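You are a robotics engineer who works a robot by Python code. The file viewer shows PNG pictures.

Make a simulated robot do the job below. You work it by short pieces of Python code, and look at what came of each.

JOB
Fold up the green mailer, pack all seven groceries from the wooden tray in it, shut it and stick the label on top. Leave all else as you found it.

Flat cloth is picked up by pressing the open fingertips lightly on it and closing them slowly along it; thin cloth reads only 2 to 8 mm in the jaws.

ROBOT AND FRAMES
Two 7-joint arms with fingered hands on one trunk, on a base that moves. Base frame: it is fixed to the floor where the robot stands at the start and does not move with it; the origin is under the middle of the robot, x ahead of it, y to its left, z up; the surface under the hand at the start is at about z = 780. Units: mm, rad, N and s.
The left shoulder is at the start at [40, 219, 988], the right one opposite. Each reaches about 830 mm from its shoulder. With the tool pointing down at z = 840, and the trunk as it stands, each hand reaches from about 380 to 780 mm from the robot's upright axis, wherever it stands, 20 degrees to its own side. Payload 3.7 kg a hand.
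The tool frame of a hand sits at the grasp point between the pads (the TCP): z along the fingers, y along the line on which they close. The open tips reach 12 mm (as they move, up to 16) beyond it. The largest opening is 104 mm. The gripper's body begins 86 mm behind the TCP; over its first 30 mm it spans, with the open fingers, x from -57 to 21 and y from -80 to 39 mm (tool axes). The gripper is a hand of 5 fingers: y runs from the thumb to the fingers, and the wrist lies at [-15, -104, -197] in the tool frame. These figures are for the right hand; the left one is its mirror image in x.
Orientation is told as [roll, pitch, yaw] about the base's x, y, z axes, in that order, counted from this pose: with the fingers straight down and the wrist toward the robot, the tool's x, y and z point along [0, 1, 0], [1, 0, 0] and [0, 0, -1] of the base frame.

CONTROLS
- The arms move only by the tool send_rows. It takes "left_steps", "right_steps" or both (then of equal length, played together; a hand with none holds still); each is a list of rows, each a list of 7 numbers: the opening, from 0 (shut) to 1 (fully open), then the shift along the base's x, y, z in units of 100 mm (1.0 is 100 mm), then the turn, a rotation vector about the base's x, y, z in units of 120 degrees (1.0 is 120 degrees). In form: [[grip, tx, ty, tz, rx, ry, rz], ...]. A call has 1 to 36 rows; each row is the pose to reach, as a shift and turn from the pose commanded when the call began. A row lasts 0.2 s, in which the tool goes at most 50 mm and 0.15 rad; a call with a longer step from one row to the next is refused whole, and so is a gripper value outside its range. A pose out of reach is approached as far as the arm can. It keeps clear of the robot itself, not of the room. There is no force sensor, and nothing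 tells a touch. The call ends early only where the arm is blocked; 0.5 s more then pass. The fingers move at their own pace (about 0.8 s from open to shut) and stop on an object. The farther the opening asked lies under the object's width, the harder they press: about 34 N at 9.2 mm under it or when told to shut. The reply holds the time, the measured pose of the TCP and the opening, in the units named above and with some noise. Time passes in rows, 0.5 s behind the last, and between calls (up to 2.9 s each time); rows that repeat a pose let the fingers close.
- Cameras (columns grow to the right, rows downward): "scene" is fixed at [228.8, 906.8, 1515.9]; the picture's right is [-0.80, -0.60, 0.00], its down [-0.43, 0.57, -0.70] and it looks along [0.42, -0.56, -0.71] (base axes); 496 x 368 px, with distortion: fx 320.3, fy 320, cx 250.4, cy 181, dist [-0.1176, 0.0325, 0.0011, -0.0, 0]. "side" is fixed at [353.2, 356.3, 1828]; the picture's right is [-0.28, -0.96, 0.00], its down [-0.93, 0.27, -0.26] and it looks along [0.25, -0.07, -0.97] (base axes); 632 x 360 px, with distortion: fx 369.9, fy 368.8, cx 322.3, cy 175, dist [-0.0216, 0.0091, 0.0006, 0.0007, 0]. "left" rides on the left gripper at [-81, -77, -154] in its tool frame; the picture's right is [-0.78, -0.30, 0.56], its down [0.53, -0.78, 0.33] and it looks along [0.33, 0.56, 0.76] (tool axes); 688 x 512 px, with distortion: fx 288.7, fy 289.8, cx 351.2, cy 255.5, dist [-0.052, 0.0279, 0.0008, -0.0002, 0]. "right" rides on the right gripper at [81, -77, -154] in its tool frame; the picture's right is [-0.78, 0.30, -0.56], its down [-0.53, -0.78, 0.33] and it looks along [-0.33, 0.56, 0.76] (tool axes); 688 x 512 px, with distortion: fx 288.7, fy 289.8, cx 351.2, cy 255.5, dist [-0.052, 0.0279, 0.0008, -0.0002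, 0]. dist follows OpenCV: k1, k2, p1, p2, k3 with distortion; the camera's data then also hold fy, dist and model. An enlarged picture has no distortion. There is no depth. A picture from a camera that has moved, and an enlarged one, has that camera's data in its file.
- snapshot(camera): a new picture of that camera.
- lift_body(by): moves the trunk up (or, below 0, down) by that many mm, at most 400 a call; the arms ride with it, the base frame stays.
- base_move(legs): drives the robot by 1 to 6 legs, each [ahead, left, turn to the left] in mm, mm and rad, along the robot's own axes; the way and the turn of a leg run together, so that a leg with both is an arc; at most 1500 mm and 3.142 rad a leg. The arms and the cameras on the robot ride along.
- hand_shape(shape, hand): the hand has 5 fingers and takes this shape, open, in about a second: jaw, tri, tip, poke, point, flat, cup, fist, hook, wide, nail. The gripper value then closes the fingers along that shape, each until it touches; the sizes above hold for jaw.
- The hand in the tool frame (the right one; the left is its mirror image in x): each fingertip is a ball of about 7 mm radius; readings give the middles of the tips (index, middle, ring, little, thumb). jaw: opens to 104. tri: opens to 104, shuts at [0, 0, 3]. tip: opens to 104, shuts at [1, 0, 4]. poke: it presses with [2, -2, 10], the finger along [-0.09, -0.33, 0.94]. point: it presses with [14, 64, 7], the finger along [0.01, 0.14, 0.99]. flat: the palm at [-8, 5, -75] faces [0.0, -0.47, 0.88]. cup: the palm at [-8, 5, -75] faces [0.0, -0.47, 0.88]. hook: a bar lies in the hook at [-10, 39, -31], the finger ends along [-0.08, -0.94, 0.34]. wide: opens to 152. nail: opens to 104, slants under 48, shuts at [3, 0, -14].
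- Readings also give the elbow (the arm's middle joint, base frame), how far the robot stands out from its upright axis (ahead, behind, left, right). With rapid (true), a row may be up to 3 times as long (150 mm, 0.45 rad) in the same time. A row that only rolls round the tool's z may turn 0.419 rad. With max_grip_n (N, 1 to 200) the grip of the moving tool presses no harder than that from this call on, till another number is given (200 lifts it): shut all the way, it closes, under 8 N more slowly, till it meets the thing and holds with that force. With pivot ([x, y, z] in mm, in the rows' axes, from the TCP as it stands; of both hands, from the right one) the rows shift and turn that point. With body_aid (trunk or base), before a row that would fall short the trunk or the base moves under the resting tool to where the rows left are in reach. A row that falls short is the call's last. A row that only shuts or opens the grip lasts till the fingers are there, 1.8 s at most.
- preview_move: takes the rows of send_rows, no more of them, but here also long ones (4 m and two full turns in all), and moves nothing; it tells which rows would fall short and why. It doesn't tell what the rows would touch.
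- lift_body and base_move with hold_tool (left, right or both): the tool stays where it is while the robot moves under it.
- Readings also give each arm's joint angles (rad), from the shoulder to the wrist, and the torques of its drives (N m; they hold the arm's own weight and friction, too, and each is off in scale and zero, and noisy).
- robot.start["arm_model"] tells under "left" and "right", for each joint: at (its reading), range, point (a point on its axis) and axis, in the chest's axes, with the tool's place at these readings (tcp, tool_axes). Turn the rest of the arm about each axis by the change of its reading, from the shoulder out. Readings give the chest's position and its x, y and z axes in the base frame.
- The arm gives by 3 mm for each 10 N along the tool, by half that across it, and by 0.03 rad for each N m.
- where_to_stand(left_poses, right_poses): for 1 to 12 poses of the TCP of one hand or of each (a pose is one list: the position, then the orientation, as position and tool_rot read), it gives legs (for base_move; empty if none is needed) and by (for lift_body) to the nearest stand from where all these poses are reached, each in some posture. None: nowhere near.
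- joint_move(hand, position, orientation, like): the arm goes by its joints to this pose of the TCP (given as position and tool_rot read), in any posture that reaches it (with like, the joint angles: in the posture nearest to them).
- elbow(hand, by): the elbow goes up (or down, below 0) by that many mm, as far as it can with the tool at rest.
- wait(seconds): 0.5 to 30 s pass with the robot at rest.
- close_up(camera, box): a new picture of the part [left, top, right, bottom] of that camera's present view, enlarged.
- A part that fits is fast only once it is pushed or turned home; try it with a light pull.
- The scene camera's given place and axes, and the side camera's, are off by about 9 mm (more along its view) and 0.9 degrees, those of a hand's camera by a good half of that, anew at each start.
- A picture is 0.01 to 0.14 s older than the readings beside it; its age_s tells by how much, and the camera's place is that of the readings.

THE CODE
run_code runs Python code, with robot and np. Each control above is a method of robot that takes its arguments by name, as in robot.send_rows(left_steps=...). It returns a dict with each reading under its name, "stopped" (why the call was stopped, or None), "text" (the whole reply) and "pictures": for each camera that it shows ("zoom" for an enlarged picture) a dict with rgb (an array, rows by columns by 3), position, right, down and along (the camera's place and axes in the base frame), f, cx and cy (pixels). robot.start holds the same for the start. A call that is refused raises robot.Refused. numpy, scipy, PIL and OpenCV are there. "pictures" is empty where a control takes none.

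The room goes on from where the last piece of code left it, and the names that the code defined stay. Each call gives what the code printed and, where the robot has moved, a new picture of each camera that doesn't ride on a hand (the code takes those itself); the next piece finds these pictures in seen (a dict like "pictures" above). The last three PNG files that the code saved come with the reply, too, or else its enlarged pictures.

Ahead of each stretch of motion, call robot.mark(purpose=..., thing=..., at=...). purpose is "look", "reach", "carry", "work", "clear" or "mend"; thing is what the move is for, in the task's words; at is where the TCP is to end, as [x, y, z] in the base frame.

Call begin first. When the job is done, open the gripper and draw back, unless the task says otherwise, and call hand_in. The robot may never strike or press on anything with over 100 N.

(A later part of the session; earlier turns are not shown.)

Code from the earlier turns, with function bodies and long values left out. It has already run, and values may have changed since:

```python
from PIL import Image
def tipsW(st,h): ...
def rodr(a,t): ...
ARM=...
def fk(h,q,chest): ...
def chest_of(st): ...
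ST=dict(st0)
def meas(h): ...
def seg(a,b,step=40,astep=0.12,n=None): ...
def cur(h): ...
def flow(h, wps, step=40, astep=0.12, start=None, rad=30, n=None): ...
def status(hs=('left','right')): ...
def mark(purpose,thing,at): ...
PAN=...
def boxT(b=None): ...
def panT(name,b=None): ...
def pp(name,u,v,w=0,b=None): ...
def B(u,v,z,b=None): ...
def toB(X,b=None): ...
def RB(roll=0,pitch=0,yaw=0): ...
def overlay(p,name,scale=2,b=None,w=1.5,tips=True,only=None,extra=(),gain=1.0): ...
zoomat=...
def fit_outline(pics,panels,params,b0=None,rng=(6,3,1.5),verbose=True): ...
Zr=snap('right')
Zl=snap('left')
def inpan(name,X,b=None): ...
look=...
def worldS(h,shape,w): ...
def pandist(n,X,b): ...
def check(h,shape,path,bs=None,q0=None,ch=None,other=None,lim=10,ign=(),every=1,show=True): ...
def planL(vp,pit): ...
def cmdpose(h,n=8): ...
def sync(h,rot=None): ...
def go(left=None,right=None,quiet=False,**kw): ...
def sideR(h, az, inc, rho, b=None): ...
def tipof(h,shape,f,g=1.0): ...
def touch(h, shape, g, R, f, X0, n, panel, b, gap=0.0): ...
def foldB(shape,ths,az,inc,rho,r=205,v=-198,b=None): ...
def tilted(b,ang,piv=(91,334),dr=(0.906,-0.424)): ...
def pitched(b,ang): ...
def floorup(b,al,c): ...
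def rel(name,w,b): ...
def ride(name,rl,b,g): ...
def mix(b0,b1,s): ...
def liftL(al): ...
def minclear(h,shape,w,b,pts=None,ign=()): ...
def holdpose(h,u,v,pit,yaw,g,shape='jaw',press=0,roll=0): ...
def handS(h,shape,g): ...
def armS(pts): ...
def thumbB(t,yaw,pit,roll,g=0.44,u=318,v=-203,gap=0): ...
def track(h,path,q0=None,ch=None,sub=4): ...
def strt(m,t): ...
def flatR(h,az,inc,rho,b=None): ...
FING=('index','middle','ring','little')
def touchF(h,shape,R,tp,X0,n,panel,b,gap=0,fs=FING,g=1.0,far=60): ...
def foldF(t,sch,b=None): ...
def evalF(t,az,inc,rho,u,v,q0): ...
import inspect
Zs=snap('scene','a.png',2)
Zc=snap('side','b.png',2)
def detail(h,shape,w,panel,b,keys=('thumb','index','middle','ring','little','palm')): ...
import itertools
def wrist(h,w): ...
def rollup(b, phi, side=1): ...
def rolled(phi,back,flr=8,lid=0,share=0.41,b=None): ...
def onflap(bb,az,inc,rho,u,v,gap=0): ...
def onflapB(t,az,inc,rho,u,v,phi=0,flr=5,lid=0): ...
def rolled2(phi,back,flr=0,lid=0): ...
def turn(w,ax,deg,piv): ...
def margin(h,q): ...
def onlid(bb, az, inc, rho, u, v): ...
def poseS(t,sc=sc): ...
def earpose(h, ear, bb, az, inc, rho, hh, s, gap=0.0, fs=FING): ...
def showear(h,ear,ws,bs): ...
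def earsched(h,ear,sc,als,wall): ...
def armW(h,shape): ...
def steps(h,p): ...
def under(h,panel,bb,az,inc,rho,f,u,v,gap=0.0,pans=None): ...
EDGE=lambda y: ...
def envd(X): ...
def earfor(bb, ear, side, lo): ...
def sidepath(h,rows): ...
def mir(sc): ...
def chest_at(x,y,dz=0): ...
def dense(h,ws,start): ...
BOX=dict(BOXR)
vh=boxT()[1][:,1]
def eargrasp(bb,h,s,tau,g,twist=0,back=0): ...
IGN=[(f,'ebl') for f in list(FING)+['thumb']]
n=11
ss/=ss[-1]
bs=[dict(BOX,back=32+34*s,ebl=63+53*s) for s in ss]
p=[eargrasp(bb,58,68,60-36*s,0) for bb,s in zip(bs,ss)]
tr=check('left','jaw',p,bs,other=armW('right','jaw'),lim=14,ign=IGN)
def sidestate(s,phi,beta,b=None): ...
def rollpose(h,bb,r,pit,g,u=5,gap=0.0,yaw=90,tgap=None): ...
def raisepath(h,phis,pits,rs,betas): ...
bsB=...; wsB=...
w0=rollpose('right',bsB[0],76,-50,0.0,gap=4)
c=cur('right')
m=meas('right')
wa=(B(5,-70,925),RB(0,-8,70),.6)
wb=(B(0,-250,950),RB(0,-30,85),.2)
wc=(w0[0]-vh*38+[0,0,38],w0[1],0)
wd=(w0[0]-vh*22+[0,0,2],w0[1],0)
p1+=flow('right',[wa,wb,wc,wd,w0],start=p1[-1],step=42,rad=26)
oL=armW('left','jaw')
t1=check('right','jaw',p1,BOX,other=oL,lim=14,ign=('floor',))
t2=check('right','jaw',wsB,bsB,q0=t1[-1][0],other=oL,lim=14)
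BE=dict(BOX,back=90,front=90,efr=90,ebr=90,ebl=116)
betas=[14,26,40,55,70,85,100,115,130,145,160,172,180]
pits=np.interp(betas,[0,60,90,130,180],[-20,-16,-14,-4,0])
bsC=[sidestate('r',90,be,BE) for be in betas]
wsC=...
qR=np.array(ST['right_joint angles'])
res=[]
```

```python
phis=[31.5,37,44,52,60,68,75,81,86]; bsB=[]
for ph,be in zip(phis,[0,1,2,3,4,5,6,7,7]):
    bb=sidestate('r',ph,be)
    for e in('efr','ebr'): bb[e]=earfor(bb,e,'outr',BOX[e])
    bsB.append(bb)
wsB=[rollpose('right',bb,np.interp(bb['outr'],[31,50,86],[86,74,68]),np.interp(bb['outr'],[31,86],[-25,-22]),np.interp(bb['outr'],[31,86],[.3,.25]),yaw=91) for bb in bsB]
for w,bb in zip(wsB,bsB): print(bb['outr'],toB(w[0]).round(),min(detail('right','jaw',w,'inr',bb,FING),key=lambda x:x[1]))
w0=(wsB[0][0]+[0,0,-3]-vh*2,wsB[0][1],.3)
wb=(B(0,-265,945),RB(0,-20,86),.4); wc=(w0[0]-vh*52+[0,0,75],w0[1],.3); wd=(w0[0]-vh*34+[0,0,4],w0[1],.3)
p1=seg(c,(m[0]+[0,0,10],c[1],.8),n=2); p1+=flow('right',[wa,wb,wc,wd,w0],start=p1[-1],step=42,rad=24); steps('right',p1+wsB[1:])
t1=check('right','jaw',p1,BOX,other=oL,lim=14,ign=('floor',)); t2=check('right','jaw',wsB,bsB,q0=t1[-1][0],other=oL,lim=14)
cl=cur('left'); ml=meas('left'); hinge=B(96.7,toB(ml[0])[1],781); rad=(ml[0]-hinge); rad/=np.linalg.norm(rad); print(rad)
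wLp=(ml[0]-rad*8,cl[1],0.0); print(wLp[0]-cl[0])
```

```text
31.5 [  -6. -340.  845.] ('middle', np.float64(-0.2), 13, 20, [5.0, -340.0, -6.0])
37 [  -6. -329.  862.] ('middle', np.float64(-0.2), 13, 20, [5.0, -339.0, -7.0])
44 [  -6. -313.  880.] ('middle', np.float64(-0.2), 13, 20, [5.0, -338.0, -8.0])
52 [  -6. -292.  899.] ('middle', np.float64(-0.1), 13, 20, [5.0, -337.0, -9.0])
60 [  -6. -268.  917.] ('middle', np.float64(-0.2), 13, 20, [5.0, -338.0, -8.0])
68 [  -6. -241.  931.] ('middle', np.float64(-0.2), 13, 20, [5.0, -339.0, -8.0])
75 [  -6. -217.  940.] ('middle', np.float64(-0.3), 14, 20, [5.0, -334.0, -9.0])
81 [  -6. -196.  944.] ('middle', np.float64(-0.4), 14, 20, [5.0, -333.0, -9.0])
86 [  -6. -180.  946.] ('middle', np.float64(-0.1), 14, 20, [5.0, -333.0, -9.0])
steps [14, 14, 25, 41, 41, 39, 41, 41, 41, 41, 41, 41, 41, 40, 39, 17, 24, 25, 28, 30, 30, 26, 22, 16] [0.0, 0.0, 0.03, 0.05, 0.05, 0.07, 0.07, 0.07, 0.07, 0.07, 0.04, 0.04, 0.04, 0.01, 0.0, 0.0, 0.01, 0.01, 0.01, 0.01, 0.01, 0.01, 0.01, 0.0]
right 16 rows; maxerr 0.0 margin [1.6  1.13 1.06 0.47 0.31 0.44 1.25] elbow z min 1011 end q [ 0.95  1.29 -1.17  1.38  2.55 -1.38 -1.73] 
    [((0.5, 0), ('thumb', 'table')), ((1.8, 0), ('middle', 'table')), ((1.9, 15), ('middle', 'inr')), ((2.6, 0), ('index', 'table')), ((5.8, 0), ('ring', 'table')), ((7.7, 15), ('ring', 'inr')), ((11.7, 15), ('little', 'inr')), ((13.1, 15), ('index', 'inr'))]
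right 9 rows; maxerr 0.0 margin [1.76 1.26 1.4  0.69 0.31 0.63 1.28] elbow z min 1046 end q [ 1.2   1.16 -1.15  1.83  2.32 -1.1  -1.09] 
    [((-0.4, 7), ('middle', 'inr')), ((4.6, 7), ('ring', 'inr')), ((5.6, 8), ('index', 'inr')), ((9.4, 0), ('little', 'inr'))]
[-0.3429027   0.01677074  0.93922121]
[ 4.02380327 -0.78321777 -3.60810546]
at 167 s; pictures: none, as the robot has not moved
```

```python
wsB=[rollpose('right',bb,np.interp(bb['outr'],[31,50,86],[74,69,66]),np.interp(bb['outr'],[31,86],[-26,-22]),np.interp(bb['outr'],[31,86],[.3,.25]),yaw=91) for bb in bsB]
print([(round(bb['outr']),min(detail('right','jaw',w,'inr',bb,FING),key=lambda x:x[1])[2]) for w,bb in zip(wsB,bsB)])
w0=(wsB[0][0]+[0,0,-2]-vh*2,wsB[0][1],.3); wc=(w0[0]-vh*52+[0,0,85],w0[1],.3); wd=(w0[0]-vh*34+[0,0,6],w0[1],.3)
p1=seg(c,(m[0]+[0,0,10],c[1],.8),n=2); p1+=flow('right',[wa,wb,wc,wd,w0],start=p1[-1],step=42,rad=24); steps('right',p1+wsB[1:])
t1=check('right','jaw',p1+wsB[1:],[BOX]*len(p1)+bsB[1:],other=oL,lim=12,ign=('floor',))
wLp=(ml[0]+[1.2,0,-6.5],cl[1],0.0)
mark('work','green mailer: raise the right side wall against the ears',wsB[-1][0])
go(left=[wLp],max_grip_n=200)
go(right=p1+wsB[1:]); status(['left'])
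b1=look(dict(bsB[-1],front=63),['x','y','yaw','front','outr','inr','back','ebl','ebr'],rng=(14,10,6,3,1.5)); overlay(Zl,'c.png',1.5,b=b1)
```

```text
[(32, 9), (37, 9), (44, 11), (52, 12), (60, 12), (68, 13), (75, 13), (81, 13), (86, 14)]
steps [14, 14, 25, 42, 42, 40, 42, 42, 42, 42, 42, 42, 40, 42, 40, 17, 23, 29, 32, 31, 30, 26, 22, 17] [0.0, 0.0, 0.03, 0.05, 0.05, 0.07, 0.07, 0.07, 0.07, 0.07, 0.05, 0.04, 0.04, 0.0, 0.0, 0.0, 0.01, 0.01, 0.01, 0.01, 0.01, 0.01, 0.01, 0.01]
right 24 rows; maxerr 0.0 margin [1.6  1.13 1.06 0.47 0.29 0.44 1.21] elbow z min 1011 end q [ 1.2   1.16 -1.15  1.82  2.32 -1.09 -1.1 ] 
    [((-0.5, 15), ('middle', 'inr')), ((0.5, 0), ('thumb', 'table')), ((1.8, 0), ('middle', 'table')), ((2.6, 0), ('index', 'table')), ((4.6, 23), ('ring', 'inr')), ((5.6, 23), ('index', 'inr')), ((5.8, 0), ('ring', 'table')), ((10.4, 23), ('little', 'inr'))]
left meas [475.4 427.7 863.1] meas-cmd [ 0.8 -1.8  3.7] rot err [-0.004 -0.016 -0.008] w 0.0 q [ 1.67  0.66 -1.79  1.65  1.71 -0.93 -0.28] elbow [277.5, 723.4, 1124.0]
right meas [387.9 145.3 945.4] meas-cmd [-0.2  0.5  1.6] rot err [-0.001  0.    -0.002] w 26.1 q [ 1.15  1.16 -1.08  1.83  2.3  -1.11 -1.07] elbow [149.1, -179.2, 1054.8]
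left meas [474.3 427.8 861.8] meas-cmd [-0.3 -1.7  2.4] rot err [-0.002 -0.006 -0.002] w 0.0 q [ 1.67  0.66 -1.8   1.65  1.72 -0.93 -0.27] elbow [276.9, 723.1, 1128.4]
821 pts, med res 0.69 {'x': 405.7, 'y': 323.8, 'yaw': -0.7, 'front': 62.1, 'outr': 81.3, 'inr': 15.5, 'back': 63.3, 'ebl': 118.8, 'ebr': 78.8}
at 174 s; pictures: scene, side, a.png, b.png, c.png
```

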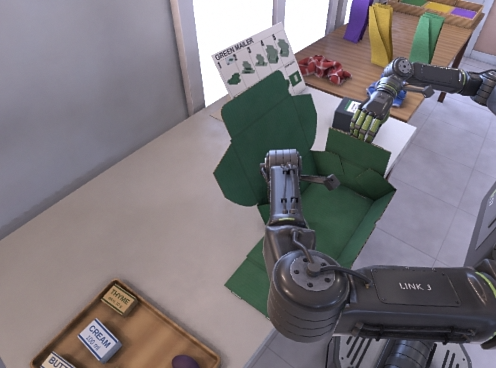

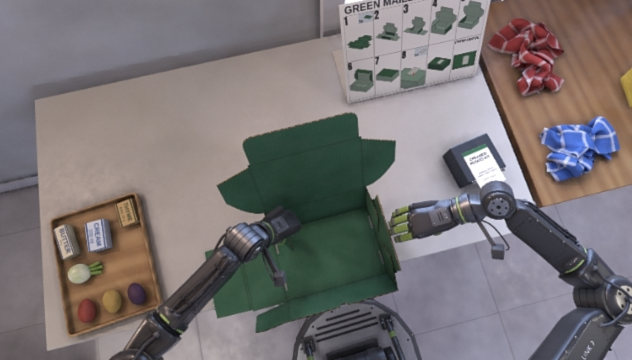

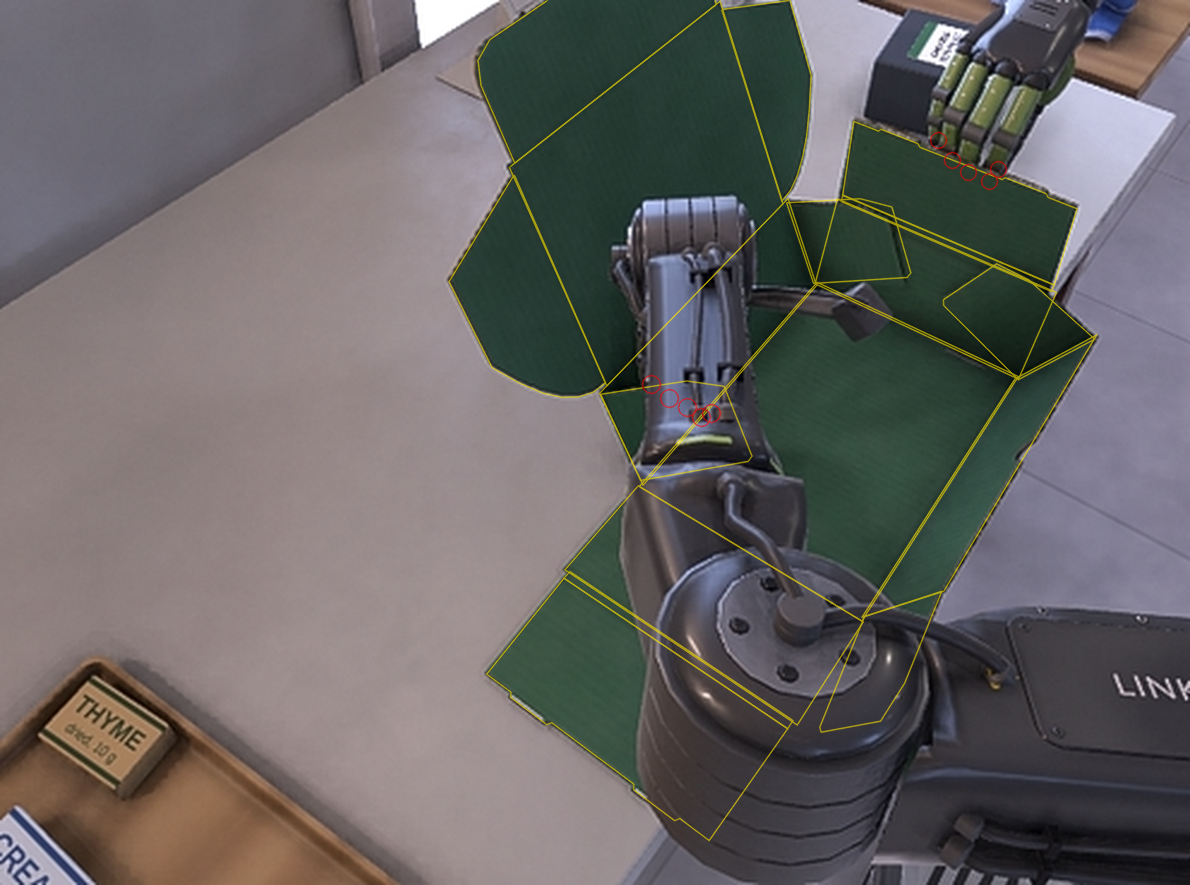

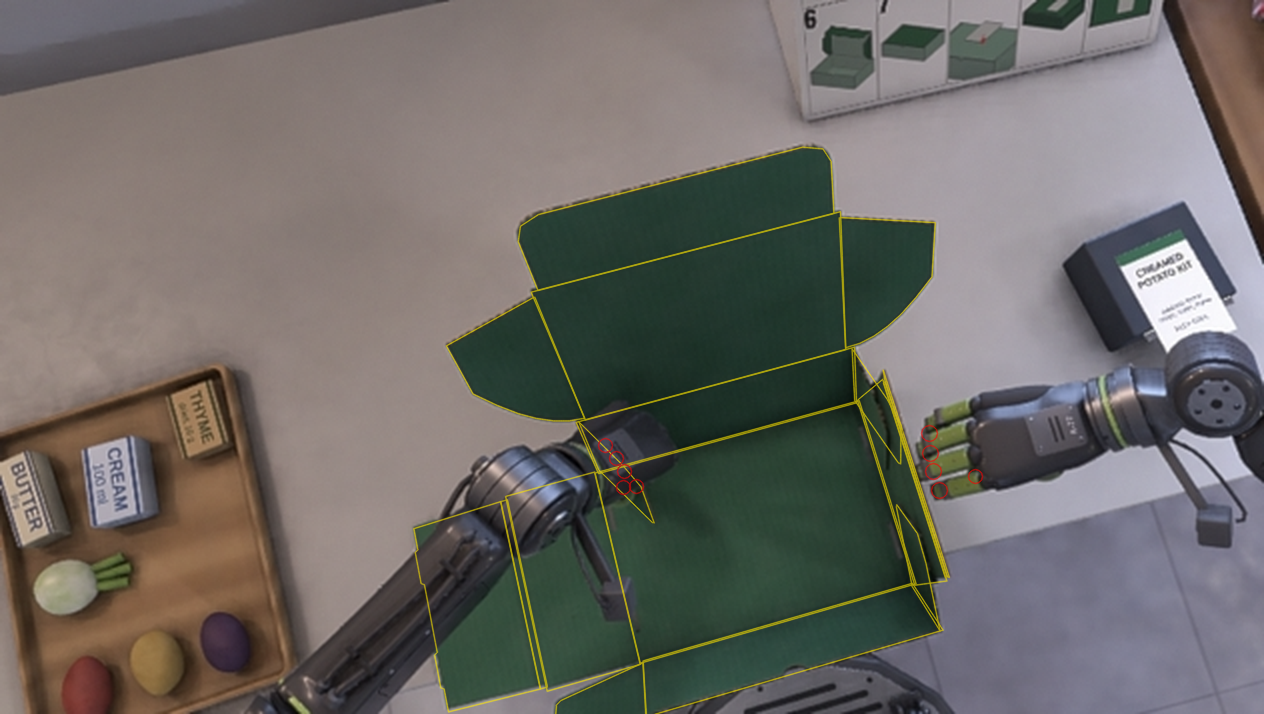

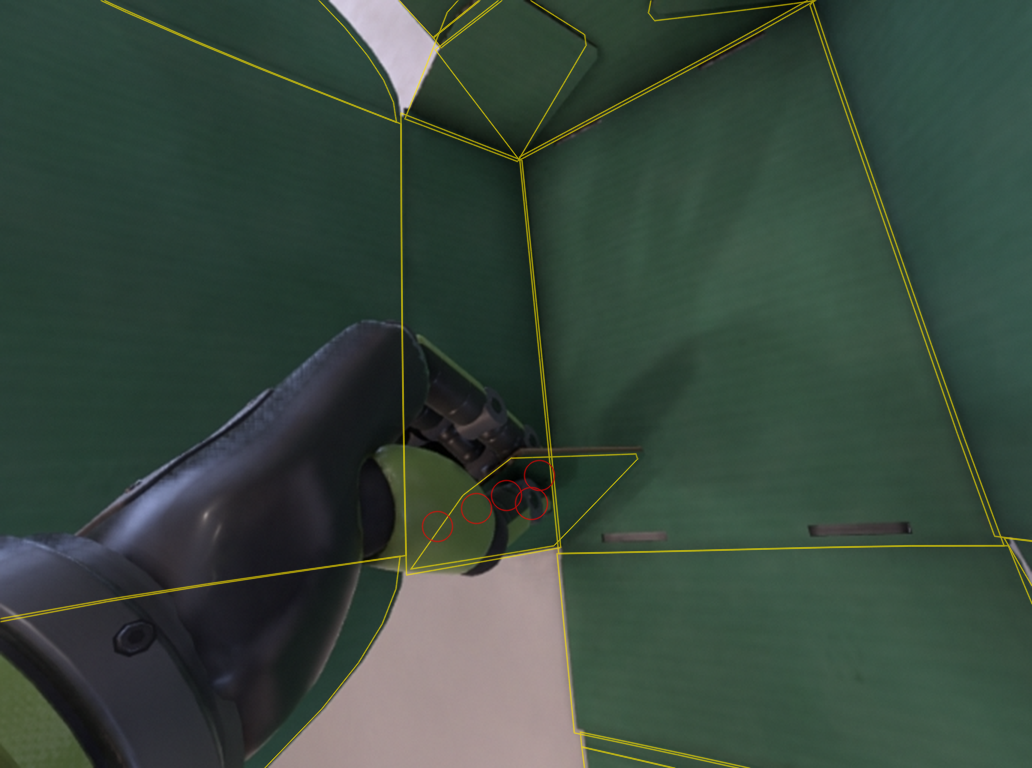

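```python
b1=fit_outline([Zs,Zc,Zl],list(PAN),['x','y','z','yaw','roll','pitch','front','outr','inr','back','ebl'],dict(b1,spr=0,roll=0,pitch=0),rng=(4,2,1.5))
BOX.update(x=b1['x'],y=b1['y'],yaw=b1['yaw'],front=b1['front'],outr=b1['outr'],inr=b1['inr']/2,spr=b1['inr']/2,back=b1['back'],ebl=118,ebr=82,efr=86); vh=boxT()[1][:,1]; uh=boxT()[1][:,0]
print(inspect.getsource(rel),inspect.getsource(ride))
ml=meas('left'); rl=rel('ebl',(ml[0],ml[1],0),BOX)
th0=BOX['back']; ths2=th0+(91-th0)*np.array([.1,.27,.45,.63,.8,.93,1,1]); dz=[3,4,4,4,4,5,7,10]
bs=[dict(BOX,back=t) for t in ths2]; p=[ride('ebl',rl,bb,0.0) for bb in bs]; p=[(w[0]+[0,0,-d],w[1],0.0) for w,d in zip(p,dz)]; steps('left',p)
tr=check('left','jaw',p,bs,other=armW('right','jaw'),lim=14,ign=IGN)
print(minclear('right','jaw',(meas('right')[0],meas('right')[1],.25),bs[-1],fk('right',np.array(ST['right_joint angles']),chest_of(ST))[2],[(k,'inr') for k in FING]))
```

```text
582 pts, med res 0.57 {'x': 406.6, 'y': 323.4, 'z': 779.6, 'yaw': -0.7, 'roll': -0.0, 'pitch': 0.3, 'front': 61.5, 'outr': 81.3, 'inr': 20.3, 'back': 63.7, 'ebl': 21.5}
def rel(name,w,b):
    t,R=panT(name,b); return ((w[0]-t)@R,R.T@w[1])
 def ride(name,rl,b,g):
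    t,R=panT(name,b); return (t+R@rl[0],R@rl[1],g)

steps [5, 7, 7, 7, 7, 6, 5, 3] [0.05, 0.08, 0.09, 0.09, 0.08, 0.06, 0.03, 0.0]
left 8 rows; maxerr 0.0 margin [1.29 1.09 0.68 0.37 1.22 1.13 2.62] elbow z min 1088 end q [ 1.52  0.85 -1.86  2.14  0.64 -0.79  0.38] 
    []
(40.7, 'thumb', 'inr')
at 174 s; pictures: none, as the robot has not moved
```

```python
mark('work','green mailer: stand the back wall upright and hold it down',p[-1][0])
go(left=p); status(['right'])
b1=look(dict(BOX,back=90,ebr=89),['x','y','yaw','front','outr','inr','back','lid'],rng=(10,6,3,1.5)); overlay(Zl,'c.png',1.5,b=b1); print([inpan('ebl',x,b1).round().tolist() for x in tipsW(ST,'left')])
```

```text
left meas [441.4 425.9 840.1] meas-cmd [ 0.7 -2.3 11.1] rot err [-0.008 -0.017 -0.   ] w 0.0 q [ 1.54  0.83 -1.86  2.15  0.65 -0.8   0.4 ] elbow [243.9, 765.8, 1091.2]
right meas [387.6 146.3 945.3] meas-cmd [-0.5  1.5  1.5] rot err [-0.001 -0.002 -0.003] w 25.8 q [ 1.14  1.15 -1.08  1.83  2.3  -1.1  -1.08] elbow [145.3, -174.9, 1054.2]
718 pts, med res 0.65 {'x': 406.4, 'y': 323.5, 'yaw': -0.7, 'front': 61.8, 'outr': 82.1, 'inr': 8.9, 'back': 90.3, 'lid': 1.1}
[[149.0, 215.0, 7.0], [159.0, 200.0, 7.0], [170.0, 188.0, 6.0], [188.0, 181.0, 5.0], [154.0, 210.0, -4.0]]
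at 176 s; pictures: scene, side, a.png, b.png, c.png
```

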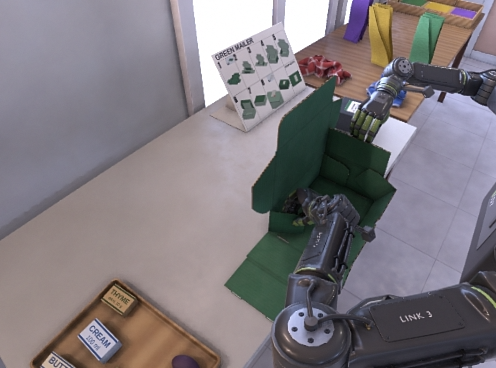

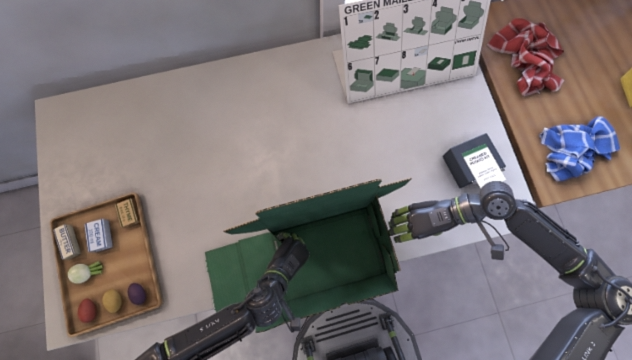

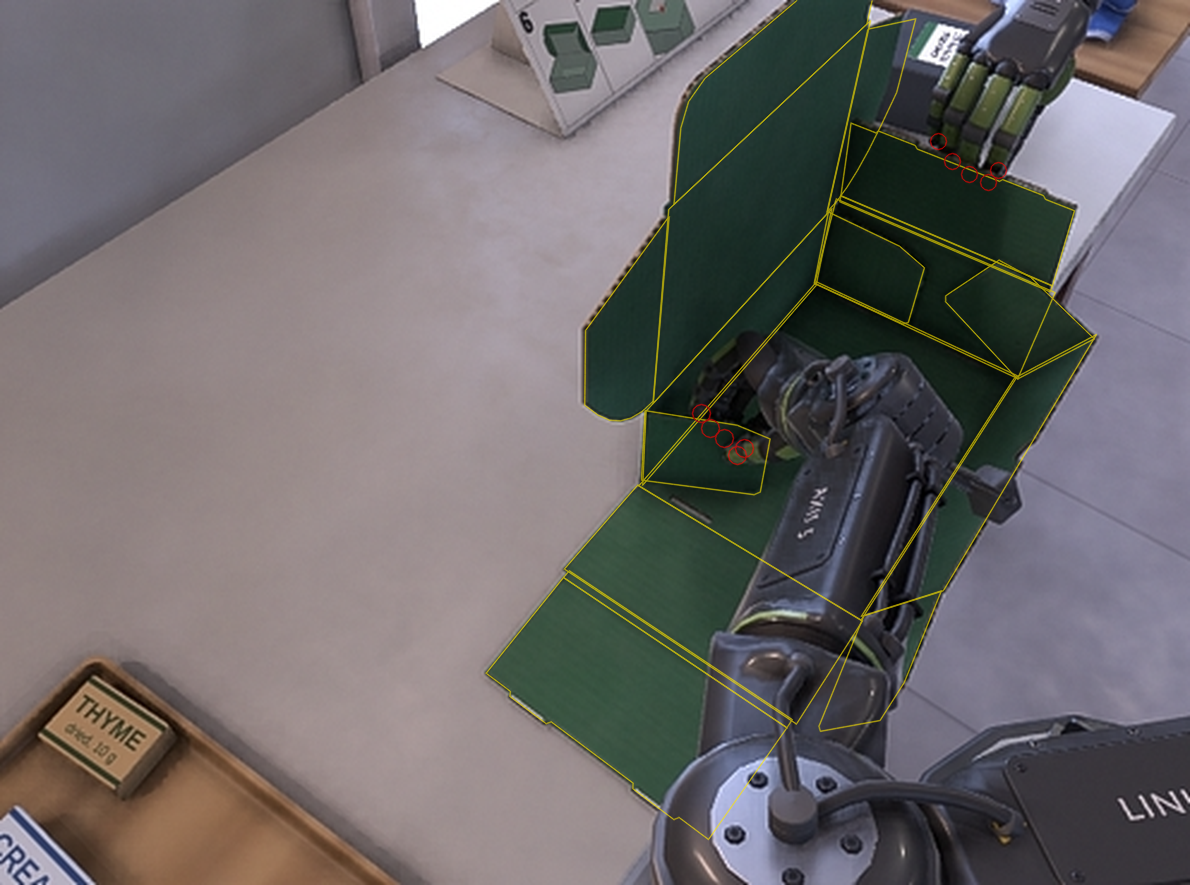

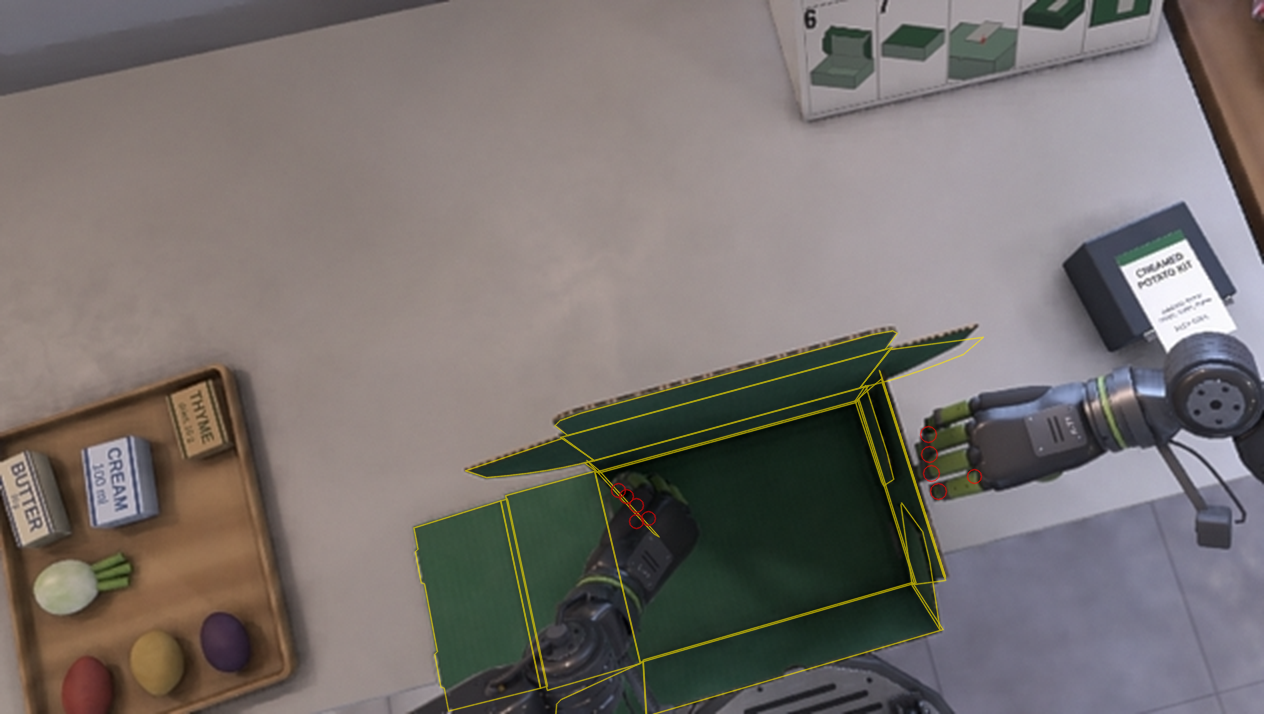

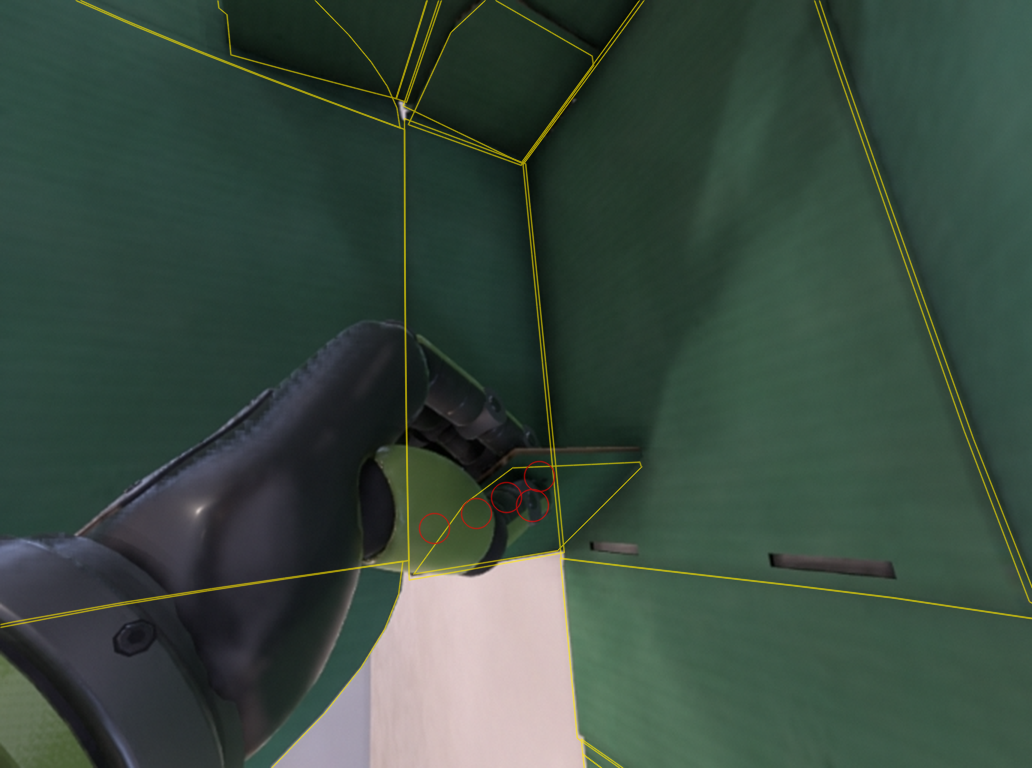

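```python
BOX.update(x=406.3,y=323.5,yaw=-0.7,back=90.3,ebr=89.5,lid=1.1,flr=0,front=62,outr=82)
BE=dict(BOX,front=90,efr=90)
stC=[(86,21),(90,25),(90.5,34),(90.5,45),(90.5,57),(90.5,70),(90,85),(90,100),(90,115),(90,130),(90,145),(90,160),(90,172),(90,180)]
def rollrows(h,stC,BE,r0=70,r1=42):
    s='r' if h=='right' else 'l'; bs=[sidestate(s,ph,be,BE) for ph,be in stC]
    ws=[rollpose(h,bb,r0-(r0-r1)*be/180,np.interp(be,[20,60,90,130,180],[-22,-17,-14,-4,0]),np.interp(be,[20,35,57,75],[.25,.33,.55,.65]),tgap=(None if be<80 else 1)) for bb,(ph,be) in zip(bs,stC)]
    return ws,bs
wsC,bsC=rollrows('right',stC,BE); steps('right',wsC); print([round(w[2],2) for w in wsC])
tr=check('right','jaw',wsC,bsC,other=armW('left','jaw'),lim=15,ign=[(k,p) for k in list(FING)+['thumb'] for p in('inr','outr','spr','efr','ebr')])
mark('work','green mailer: roll the right inner wall in',wsC[-1][0])
go(right=wsC[:5]); status(['left'])
b1=look(dict(bsC[4],front=74,efr=97),['x','y','yaw','front','outr','spr','inr','back'],rng=(14,10,6,3,1.5)); overlay(Zr,'c.png',1.5,b=b1)
```

```text
steps [23, 16, 11, 10, 12, 13, 14, 14, 12, 10, 10, 8, 5, 3] [0.02, 0.01, 0.02, 0.02, 0.03, 0.02, 0.03, 0.05, 0.07, 0.07, 0.02, 0.02, 0.02, 0.01]
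[np.float64(0.26), np.float64(0.28), np.float64(0.32), np.float64(0.43), np.float64(0.55), np.float64(0.62), np.float64(0.55), np.float64(0.54), np.float64(0.5), np.float64(0.43), np.float64(0.34), np.float64(0.24), np.float64(0.16), np.float64(0.1)]
right 14 rows; maxerr 0.0 margin [1.74 1.3  1.2  0.69 0.6  0.9  1.95] elbow z min 1036 end q [ 1.23  0.91 -1.36  1.82  1.8  -1.07 -0.79] 
    []
right meas [398.6 196.3 915.1] meas-cmd [-0.1 -0.3  1.6] rot err [ 0.005 -0.    -0.008] w 60.8 q [ 1.23  1.01 -1.23  1.83  2.14 -1.02 -0.96] elbow [187.9, -154.4, 1048.9]
left meas [441.7 425.5 840.1] meas-cmd [ 1.  -2.7 11.1] rot err [-0.003 -0.015 -0.002] w 0.0 q [ 1.56  0.83 -1.88  2.15  0.65 -0.8   0.4 ] elbow [245.1, 765.9, 1097.8]
777 pts, med res 0.91 {'x': 406.5, 'y': 323.0, 'yaw': -0.5, 'front': 62.6, 'outr': 90.0, 'spr': 188.8, 'inr': -181.8, 'back': 88.4}
at 177 s; pictures: scene, side, a.png, b.png, c.png
```

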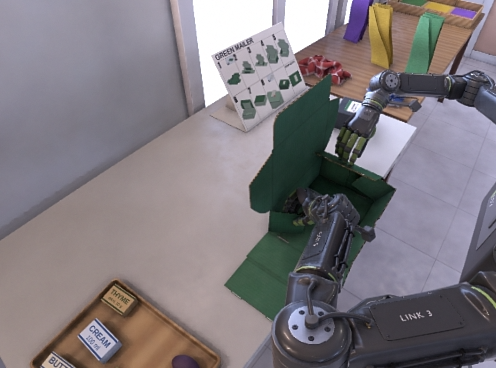

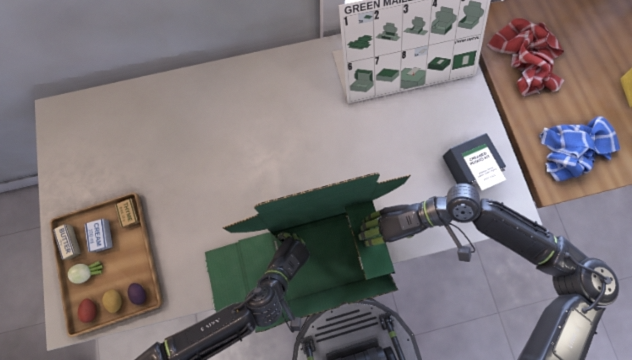

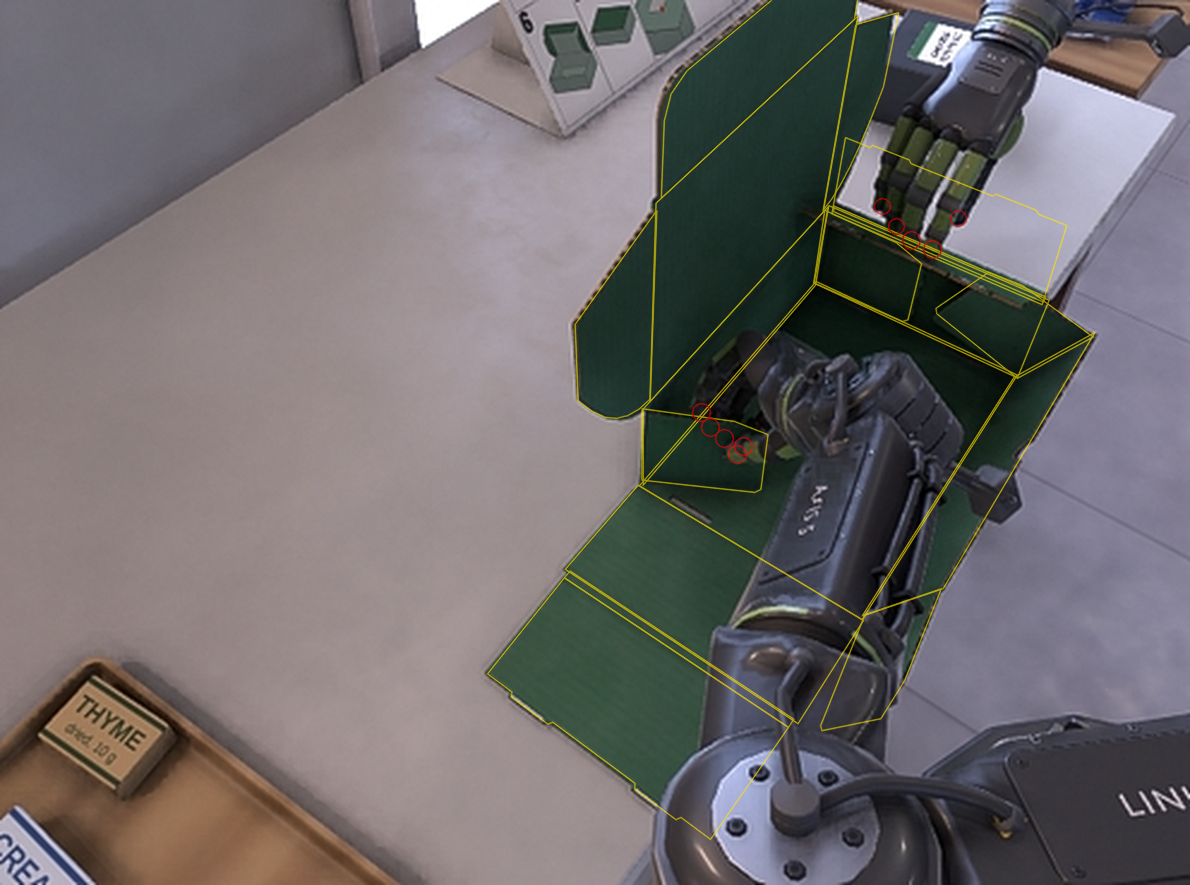

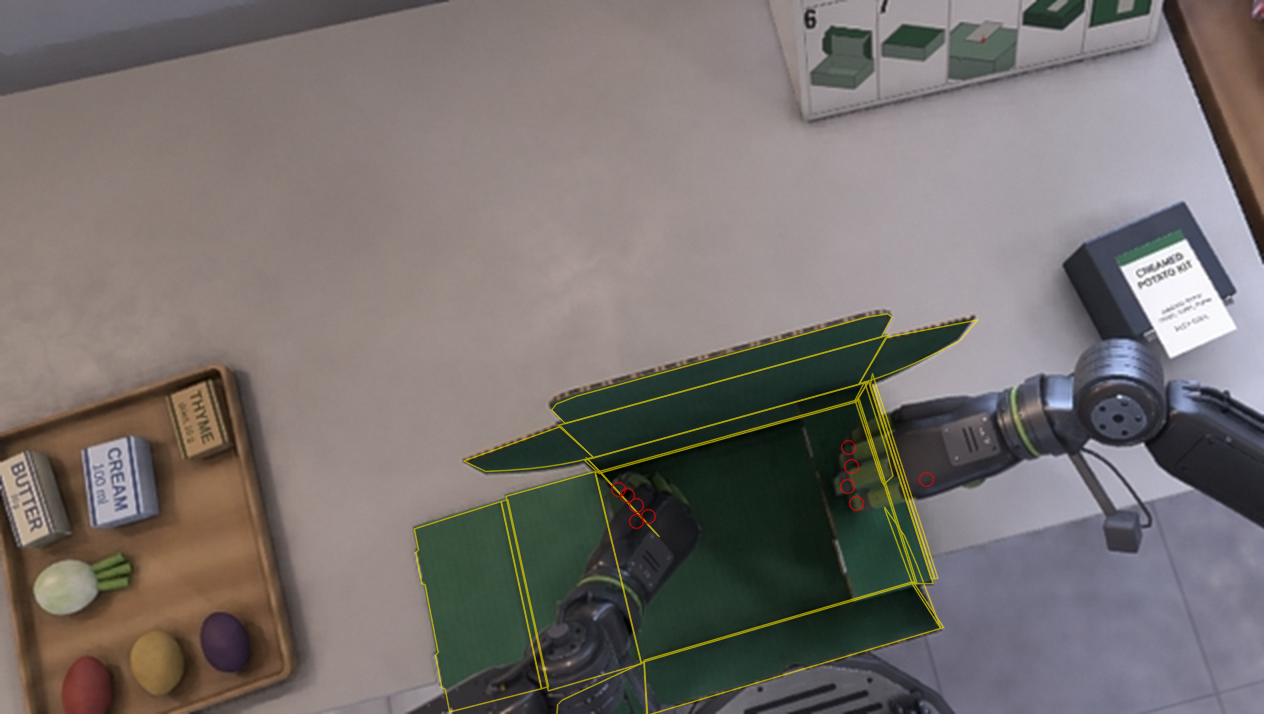

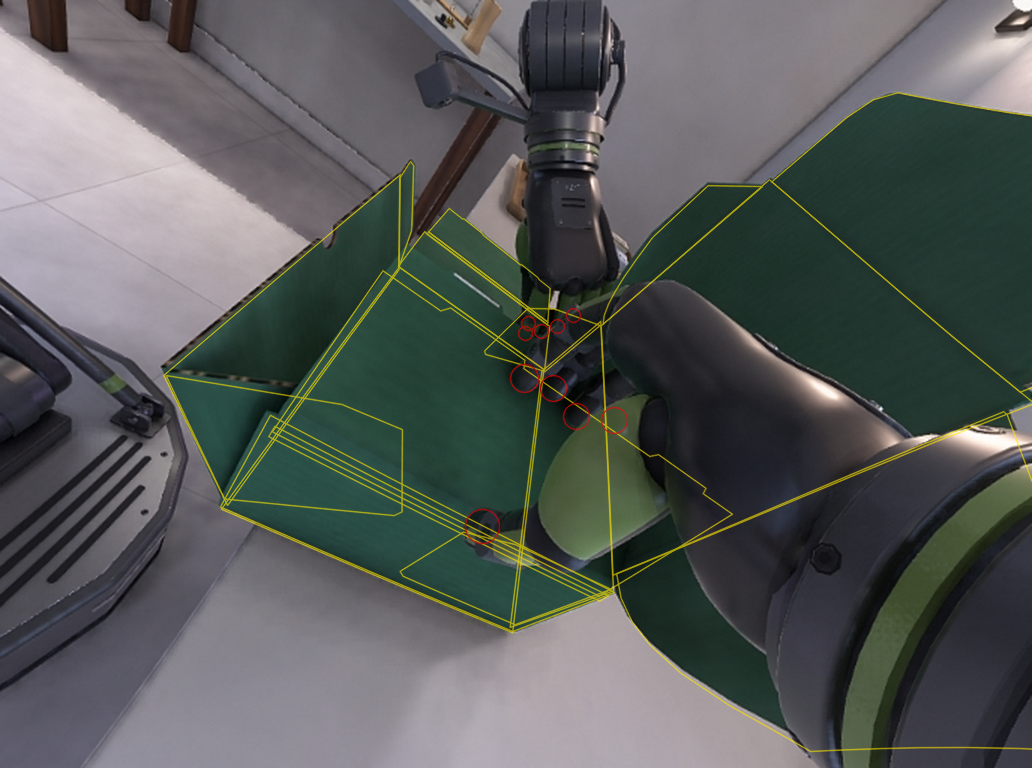

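```python
b1=dict(bsC[4],x=406.5,y=323.0,yaw=-0.5,front=62.6,back=89,lid=0.5,efr=115)
Z1=zoomat('scene',B(-40,-120,850),48,None); Z2=zoomat('side',B(-40,-120,850),48,None)
def bright(p,name,scale,g=0.55):
    im=(255*(p['rgb']/255.)**g).astype('uint8'); Image.fromarray(im).resize((int(im.shape[1]*scale),int(im.shape[0]*scale)),Image.LANCZOS).save(name)
bright(Z1,'a.png',2); Z1b=dict(Z1,rgb=(255*(Z1['rgb']/255.)**0.55).astype('uint8')); overlay(Z1b,'b.png',2,b=b1,only=['efr','ebr','inr','outr','front']); overlay(Z2,'c.png',1.6,b=b1,only=['efr','inr','outr','front'])
```

```text
at 177 s; pictures: a.png, b.png, c.png
```

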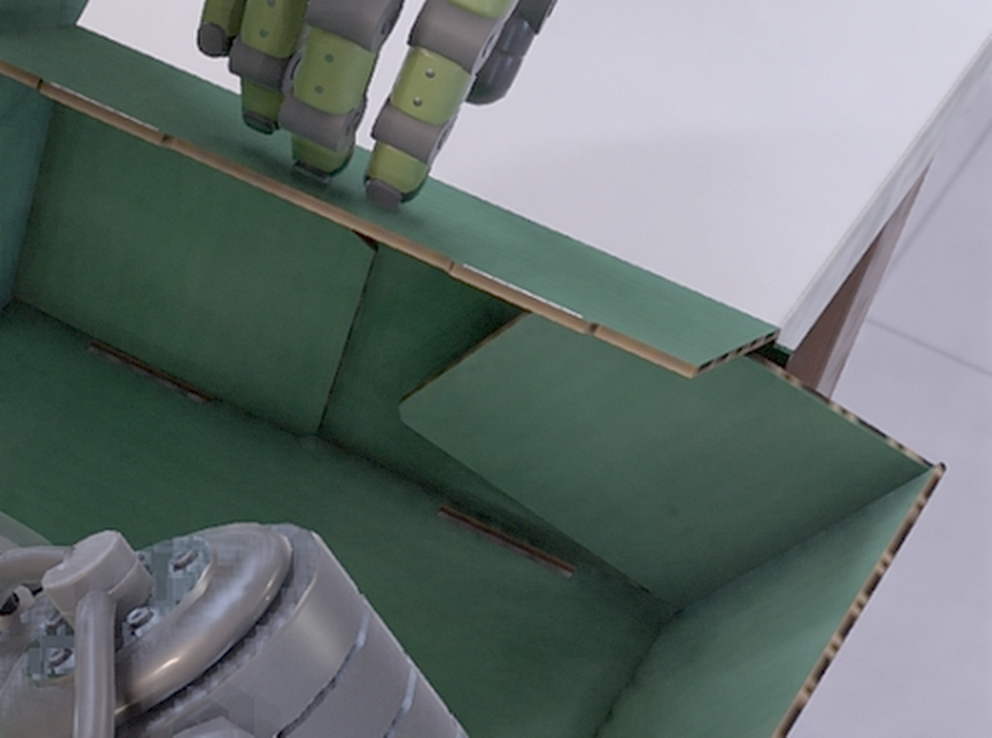

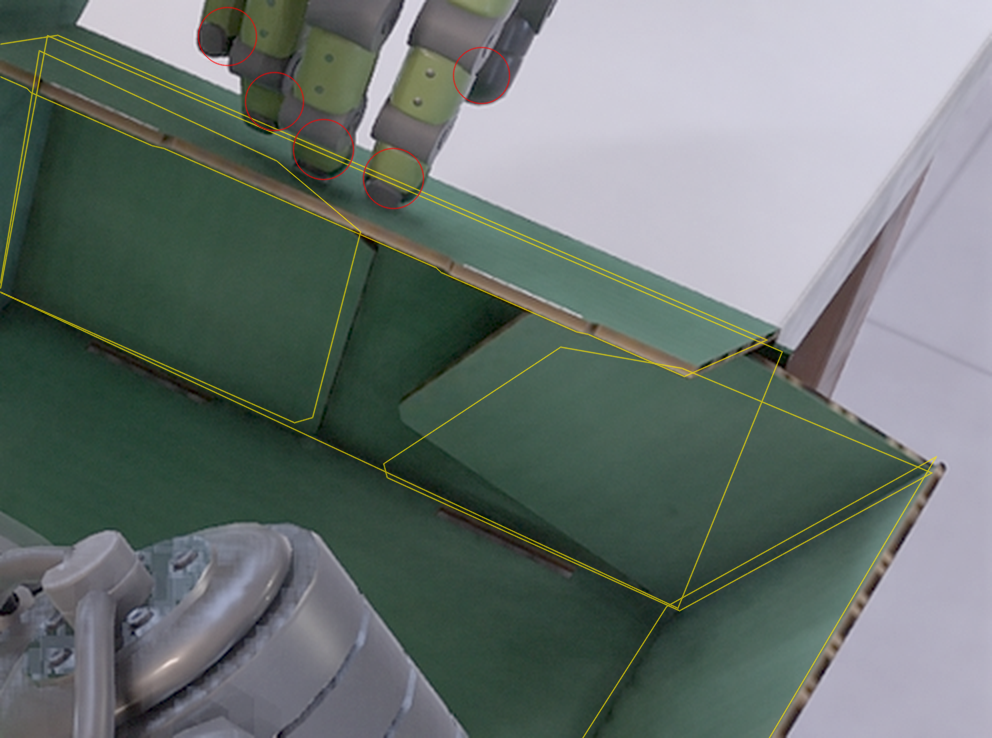

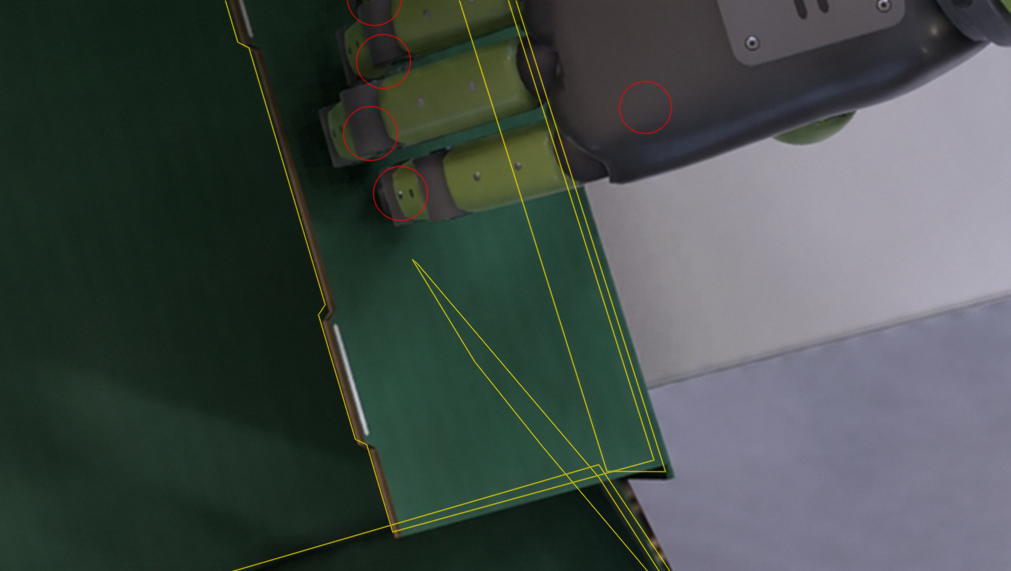

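```python
BOX.update(x=406.5,y=323.0,yaw=-0.5,front=62.6,back=89,lid=0.5,efr=103,outr=90,spr=28,inr=28); vh=boxT()[1][:,1]; uh=boxT()[1][:,0]
def wallgrasp(bb,v,h,roll,twist,g,flip=False,back=0,panel='front'):
    # pinch on the front wall's top; roll>0 brings the wrist to the left
    t,Rp=panT(panel,bb); hh=-Rp[:,0]; z=-(np.cos(np.radians(roll))*hh+np.sin(np.radians(roll))*Rp[:,1]); y=Rp[:,2]*(-1 if flip else 1); R=np.c_[np.cross(y,z),y,z]
    R=R@rodr(np.array([1.,0,0]),np.radians(twist)); return (pp(panel,-96.7-h,v,0,bb)-(back+3)*R[:,2],R,g)
qL=np.array(ST['left_joint angles']); up=(cur('left')[0]+[0,0,100],cur('left')[1],0.4)
for bx in (-25,-100,-150):
  ch=chest_at(bx,329)
  for flip,roll,tw in ((False,0,0),(False,0,15),(False,0,-15),(False,30,15),(False,30,-15),(True,30,0),(True,50,0)):
    ws=[wallgrasp(dict(BOX,front=t),50,70,roll,tw,0,flip) for t in (62,90)]
    tq=track('left',dense('left',[up]+ws,cur('left')),qL,ch,sub=2); Q=np.array([t[0] for t in tq]); rg=ARM['left']['rg']; mg=np.minimum(Q-rg[:,0],rg[:,1]-Q).min(0)
    print(bx,flip,roll,tw,'err',round(max(t[1] for t in tq)),'margin %.2f j%d'%(mg.min(),mg.argmin()+1),[wrist('left',w).round().tolist() for w in ws])
```

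```text
-25 False 0 0 err 28 margin 0.00 j6 [[92.0, 391.0, 971.0], [206.0, 390.0, 1051.0]]
-25 False 0 15 err 20 margin 0.01 j4 [[131.0, 390.0, 1014.0], [262.0, 389.0, 1071.0]]
-25 False 0 -15 err 30 margin 0.01 j4 [[65.0, 391.0, 918.0], [158.0, 390.0, 1017.0]]
-25 False 30 15 err 42 margin 0.00 j4 [[149.0, 498.0, 982.0], [263.0, 497.0, 1034.0]]
-25 False 30 -15 err 37 margin 0.02 j4 [[80.0, 472.0, 892.0], [159.0, 471.0, 988.0]]
-25 True 30 0 err 0 margin 0.21 j4 [[285.0, 461.0, 1051.0], [415.0, 460.0, 1032.0]]
-25 True 50 0 err 0 margin 0.16 j7 [[305.0, 517.0, 1015.0], [415.0, 516.0, 991.0]]
-100 False 0 0 err 0 margin 0.03 j6 [[92.0, 391.0, 971.0], [206.0, 390.0, 1051.0]]
-100 False 0 15 err 0 margin 0.11 j4 [[131.0, 390.0, 1014.0], [262.0, 389.0, 1071.0]]
-100 False 0 -15 err 0 margin 0.06 j6 [[65.0, 391.0, 918.0], [158.0, 390.0, 1017.0]]
-100 False 30 15 err 0 margin 0.07 j4 [[149.0, 498.0, 982.0], [263.0, 497.0, 1034.0]]
-100 False 30 -15 err 0 margin 0.07 j4 [[80.0, 472.0, 892.0], [159.0, 471.0, 988.0]]
-100 True 30 0 err 0 margin 0.46 j5 [[285.0, 461.0, 1051.0], [415.0, 460.0, 1032.0]]
-100 True 50 0 err 0 margin 0.15 j7 [[305.0, 517.0, 1015.0], [415.0, 516.0, 991.0]]
-150 False 0 0 err 0 margin 0.21 j4 [[92.0, 391.0, 971.0], [206.0, 390.0, 1051.0]]
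-150 False 0 15 err 0 margin 0.26 j4 [[131.0, 390.0, 1014.0], [262.0, 389.0, 1071.0]]
-150 False 0 -15 err 0 margin 0.22 j4 [[65.0, 391.0, 918.0], [158.0, 390.0, 1017.0]]
-150 False 30 15 err 0 margin 0.22 j4 [[149.0, 498.0, 982.0], [263.0, 497.0, 1034.0]]
-150 False 30 -15 err 0 margin 0.21 j4 [[80.0, 472.0, 892.0], [159.0, 471.0, 988.0]]
-150 True 30 0 err 0 margin 0.37 j7 [[285.0, 461.0, 1051.0], [415.0, 460.0, 1032.0]]
-150 True 50 0 err 0 margin 0.10 j7 [[305.0, 517.0, 1015.0], [415.0, 516.0, 991.0]]
at 177 s; pictures: none, as the robot has not moved
```

```python
cl=cur('left'); ml=meas('left'); w1=(ml[0]+[0,0,0],cl[1],0.0); w2=(ml[0]+vh*6+uh*(-3),cl[1],0.3); up=(w2[0]-cl[1][:,2]*48+[0,0,8],cl[1],0.35)
wg=wallgrasp(BOX,60,66,30,0,0.5,True); wpre=wallgrasp(BOX,60,66,30,0,0.5,True,back=52)
mid=seg(up,wpre,n=2)[0]; mid=(mid[0]+[0,15,22],mid[1],.45)
p0=seg(cl,w1,n=1)+seg(w1,w2,n=2); p1=flow('left',[up,mid,wpre,wg],start=w2,step=36,astep=0.14,rad=24); steps('left',p0+p1)
oR=armW('right','jaw'); tr=check('left','jaw',p0+p1,[dict(BOX,ebl=118)]*3+[dict(BOX,ebl=105)]*2+[dict(BOX,ebl=63)]*(len(p1)-2),other=oR,lim=14)
k=8
if max(t[1] for t in tr)<1 and min(margin('left',t[0]) for t in tr)>0.1:
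    mark('mend','green mailer: its front wall, to stand it up',wg[0])
    go(left=p0+p1[:k]); status(['right'])
    b1=look(dict(BOX,ebl=63,back=86),['x','y','yaw','front','back','ebl'],rng=(14,10,6,3,1.5))
    Z1=zoomat('scene',B(0,-120,850),52,None); Z1b=dict(Z1,rgb=(255*(Z1['rgb']/255.)**0.55).astype('uint8')); overlay(Z1b,'c.png',2,b=b1,only=['efr','ebr','inr','outr','front'])
```

```text
steps [11, 3, 3, 22, 35, 12, 11, 11, 11, 11, 11, 11, 12, 12, 12, 12, 12, 12, 12, 35, 14] [0.0, 0.0, 0.0, 0.0, 0.05, 0.14, 0.14, 0.14, 0.14, 0.14, 0.14, 0.14, 0.14, 0.14, 0.14, 0.14, 0.14, 0.14, 0.14, 0.03, 0.0]
left 21 rows; maxerr 0.0 margin [0.99 1.15 0.48 0.12 0.95 1.09 0.91] elbow z min 1100 end q [ 1.8   0.75 -2.05  2.29  1.81 -0.84 -2.09] 
    [((-4.1, 0), ('thumb', 'ebl')), ((1.2, 0), ('index', 'ebl')), ((2.1, 0), ('middle', 'ebl')), ((3.8, 0), ('ring', 'ebl')), ((5.1, 15), ('index', 'front')), ((6.1, 0), ('little', 'ebl')), ((12.2, 16), ('middle', 'front'))]
left meas [347.6 432.  906. ] meas-cmd [-1.1  0.7 -0. ] rot err [-0.005  0.005  0.001] w 44.7 q [ 1.99  1.03 -2.1   2.37  1.54 -0.58 -0.95] elbow [182.0, 806.3, 1163.1]
right meas [398.3 197.2 914.8] meas-cmd [-0.4  0.6  1.3] rot err [ 0.007 -0.    -0.008] w 57.5 q [ 1.23  1.01 -1.23  1.83  2.15 -1.02 -0.96] elbow [189.1, -153.8, 1047.1]
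525 pts, med res 0.94 {'x': 405.1, 'y': 323.5, 'yaw': 0.2, 'front': 62.2, 'back': 87.0, 'ebl': 70.8}
at 181 s; pictures: scene, side, a.png, b.png, c.png
```

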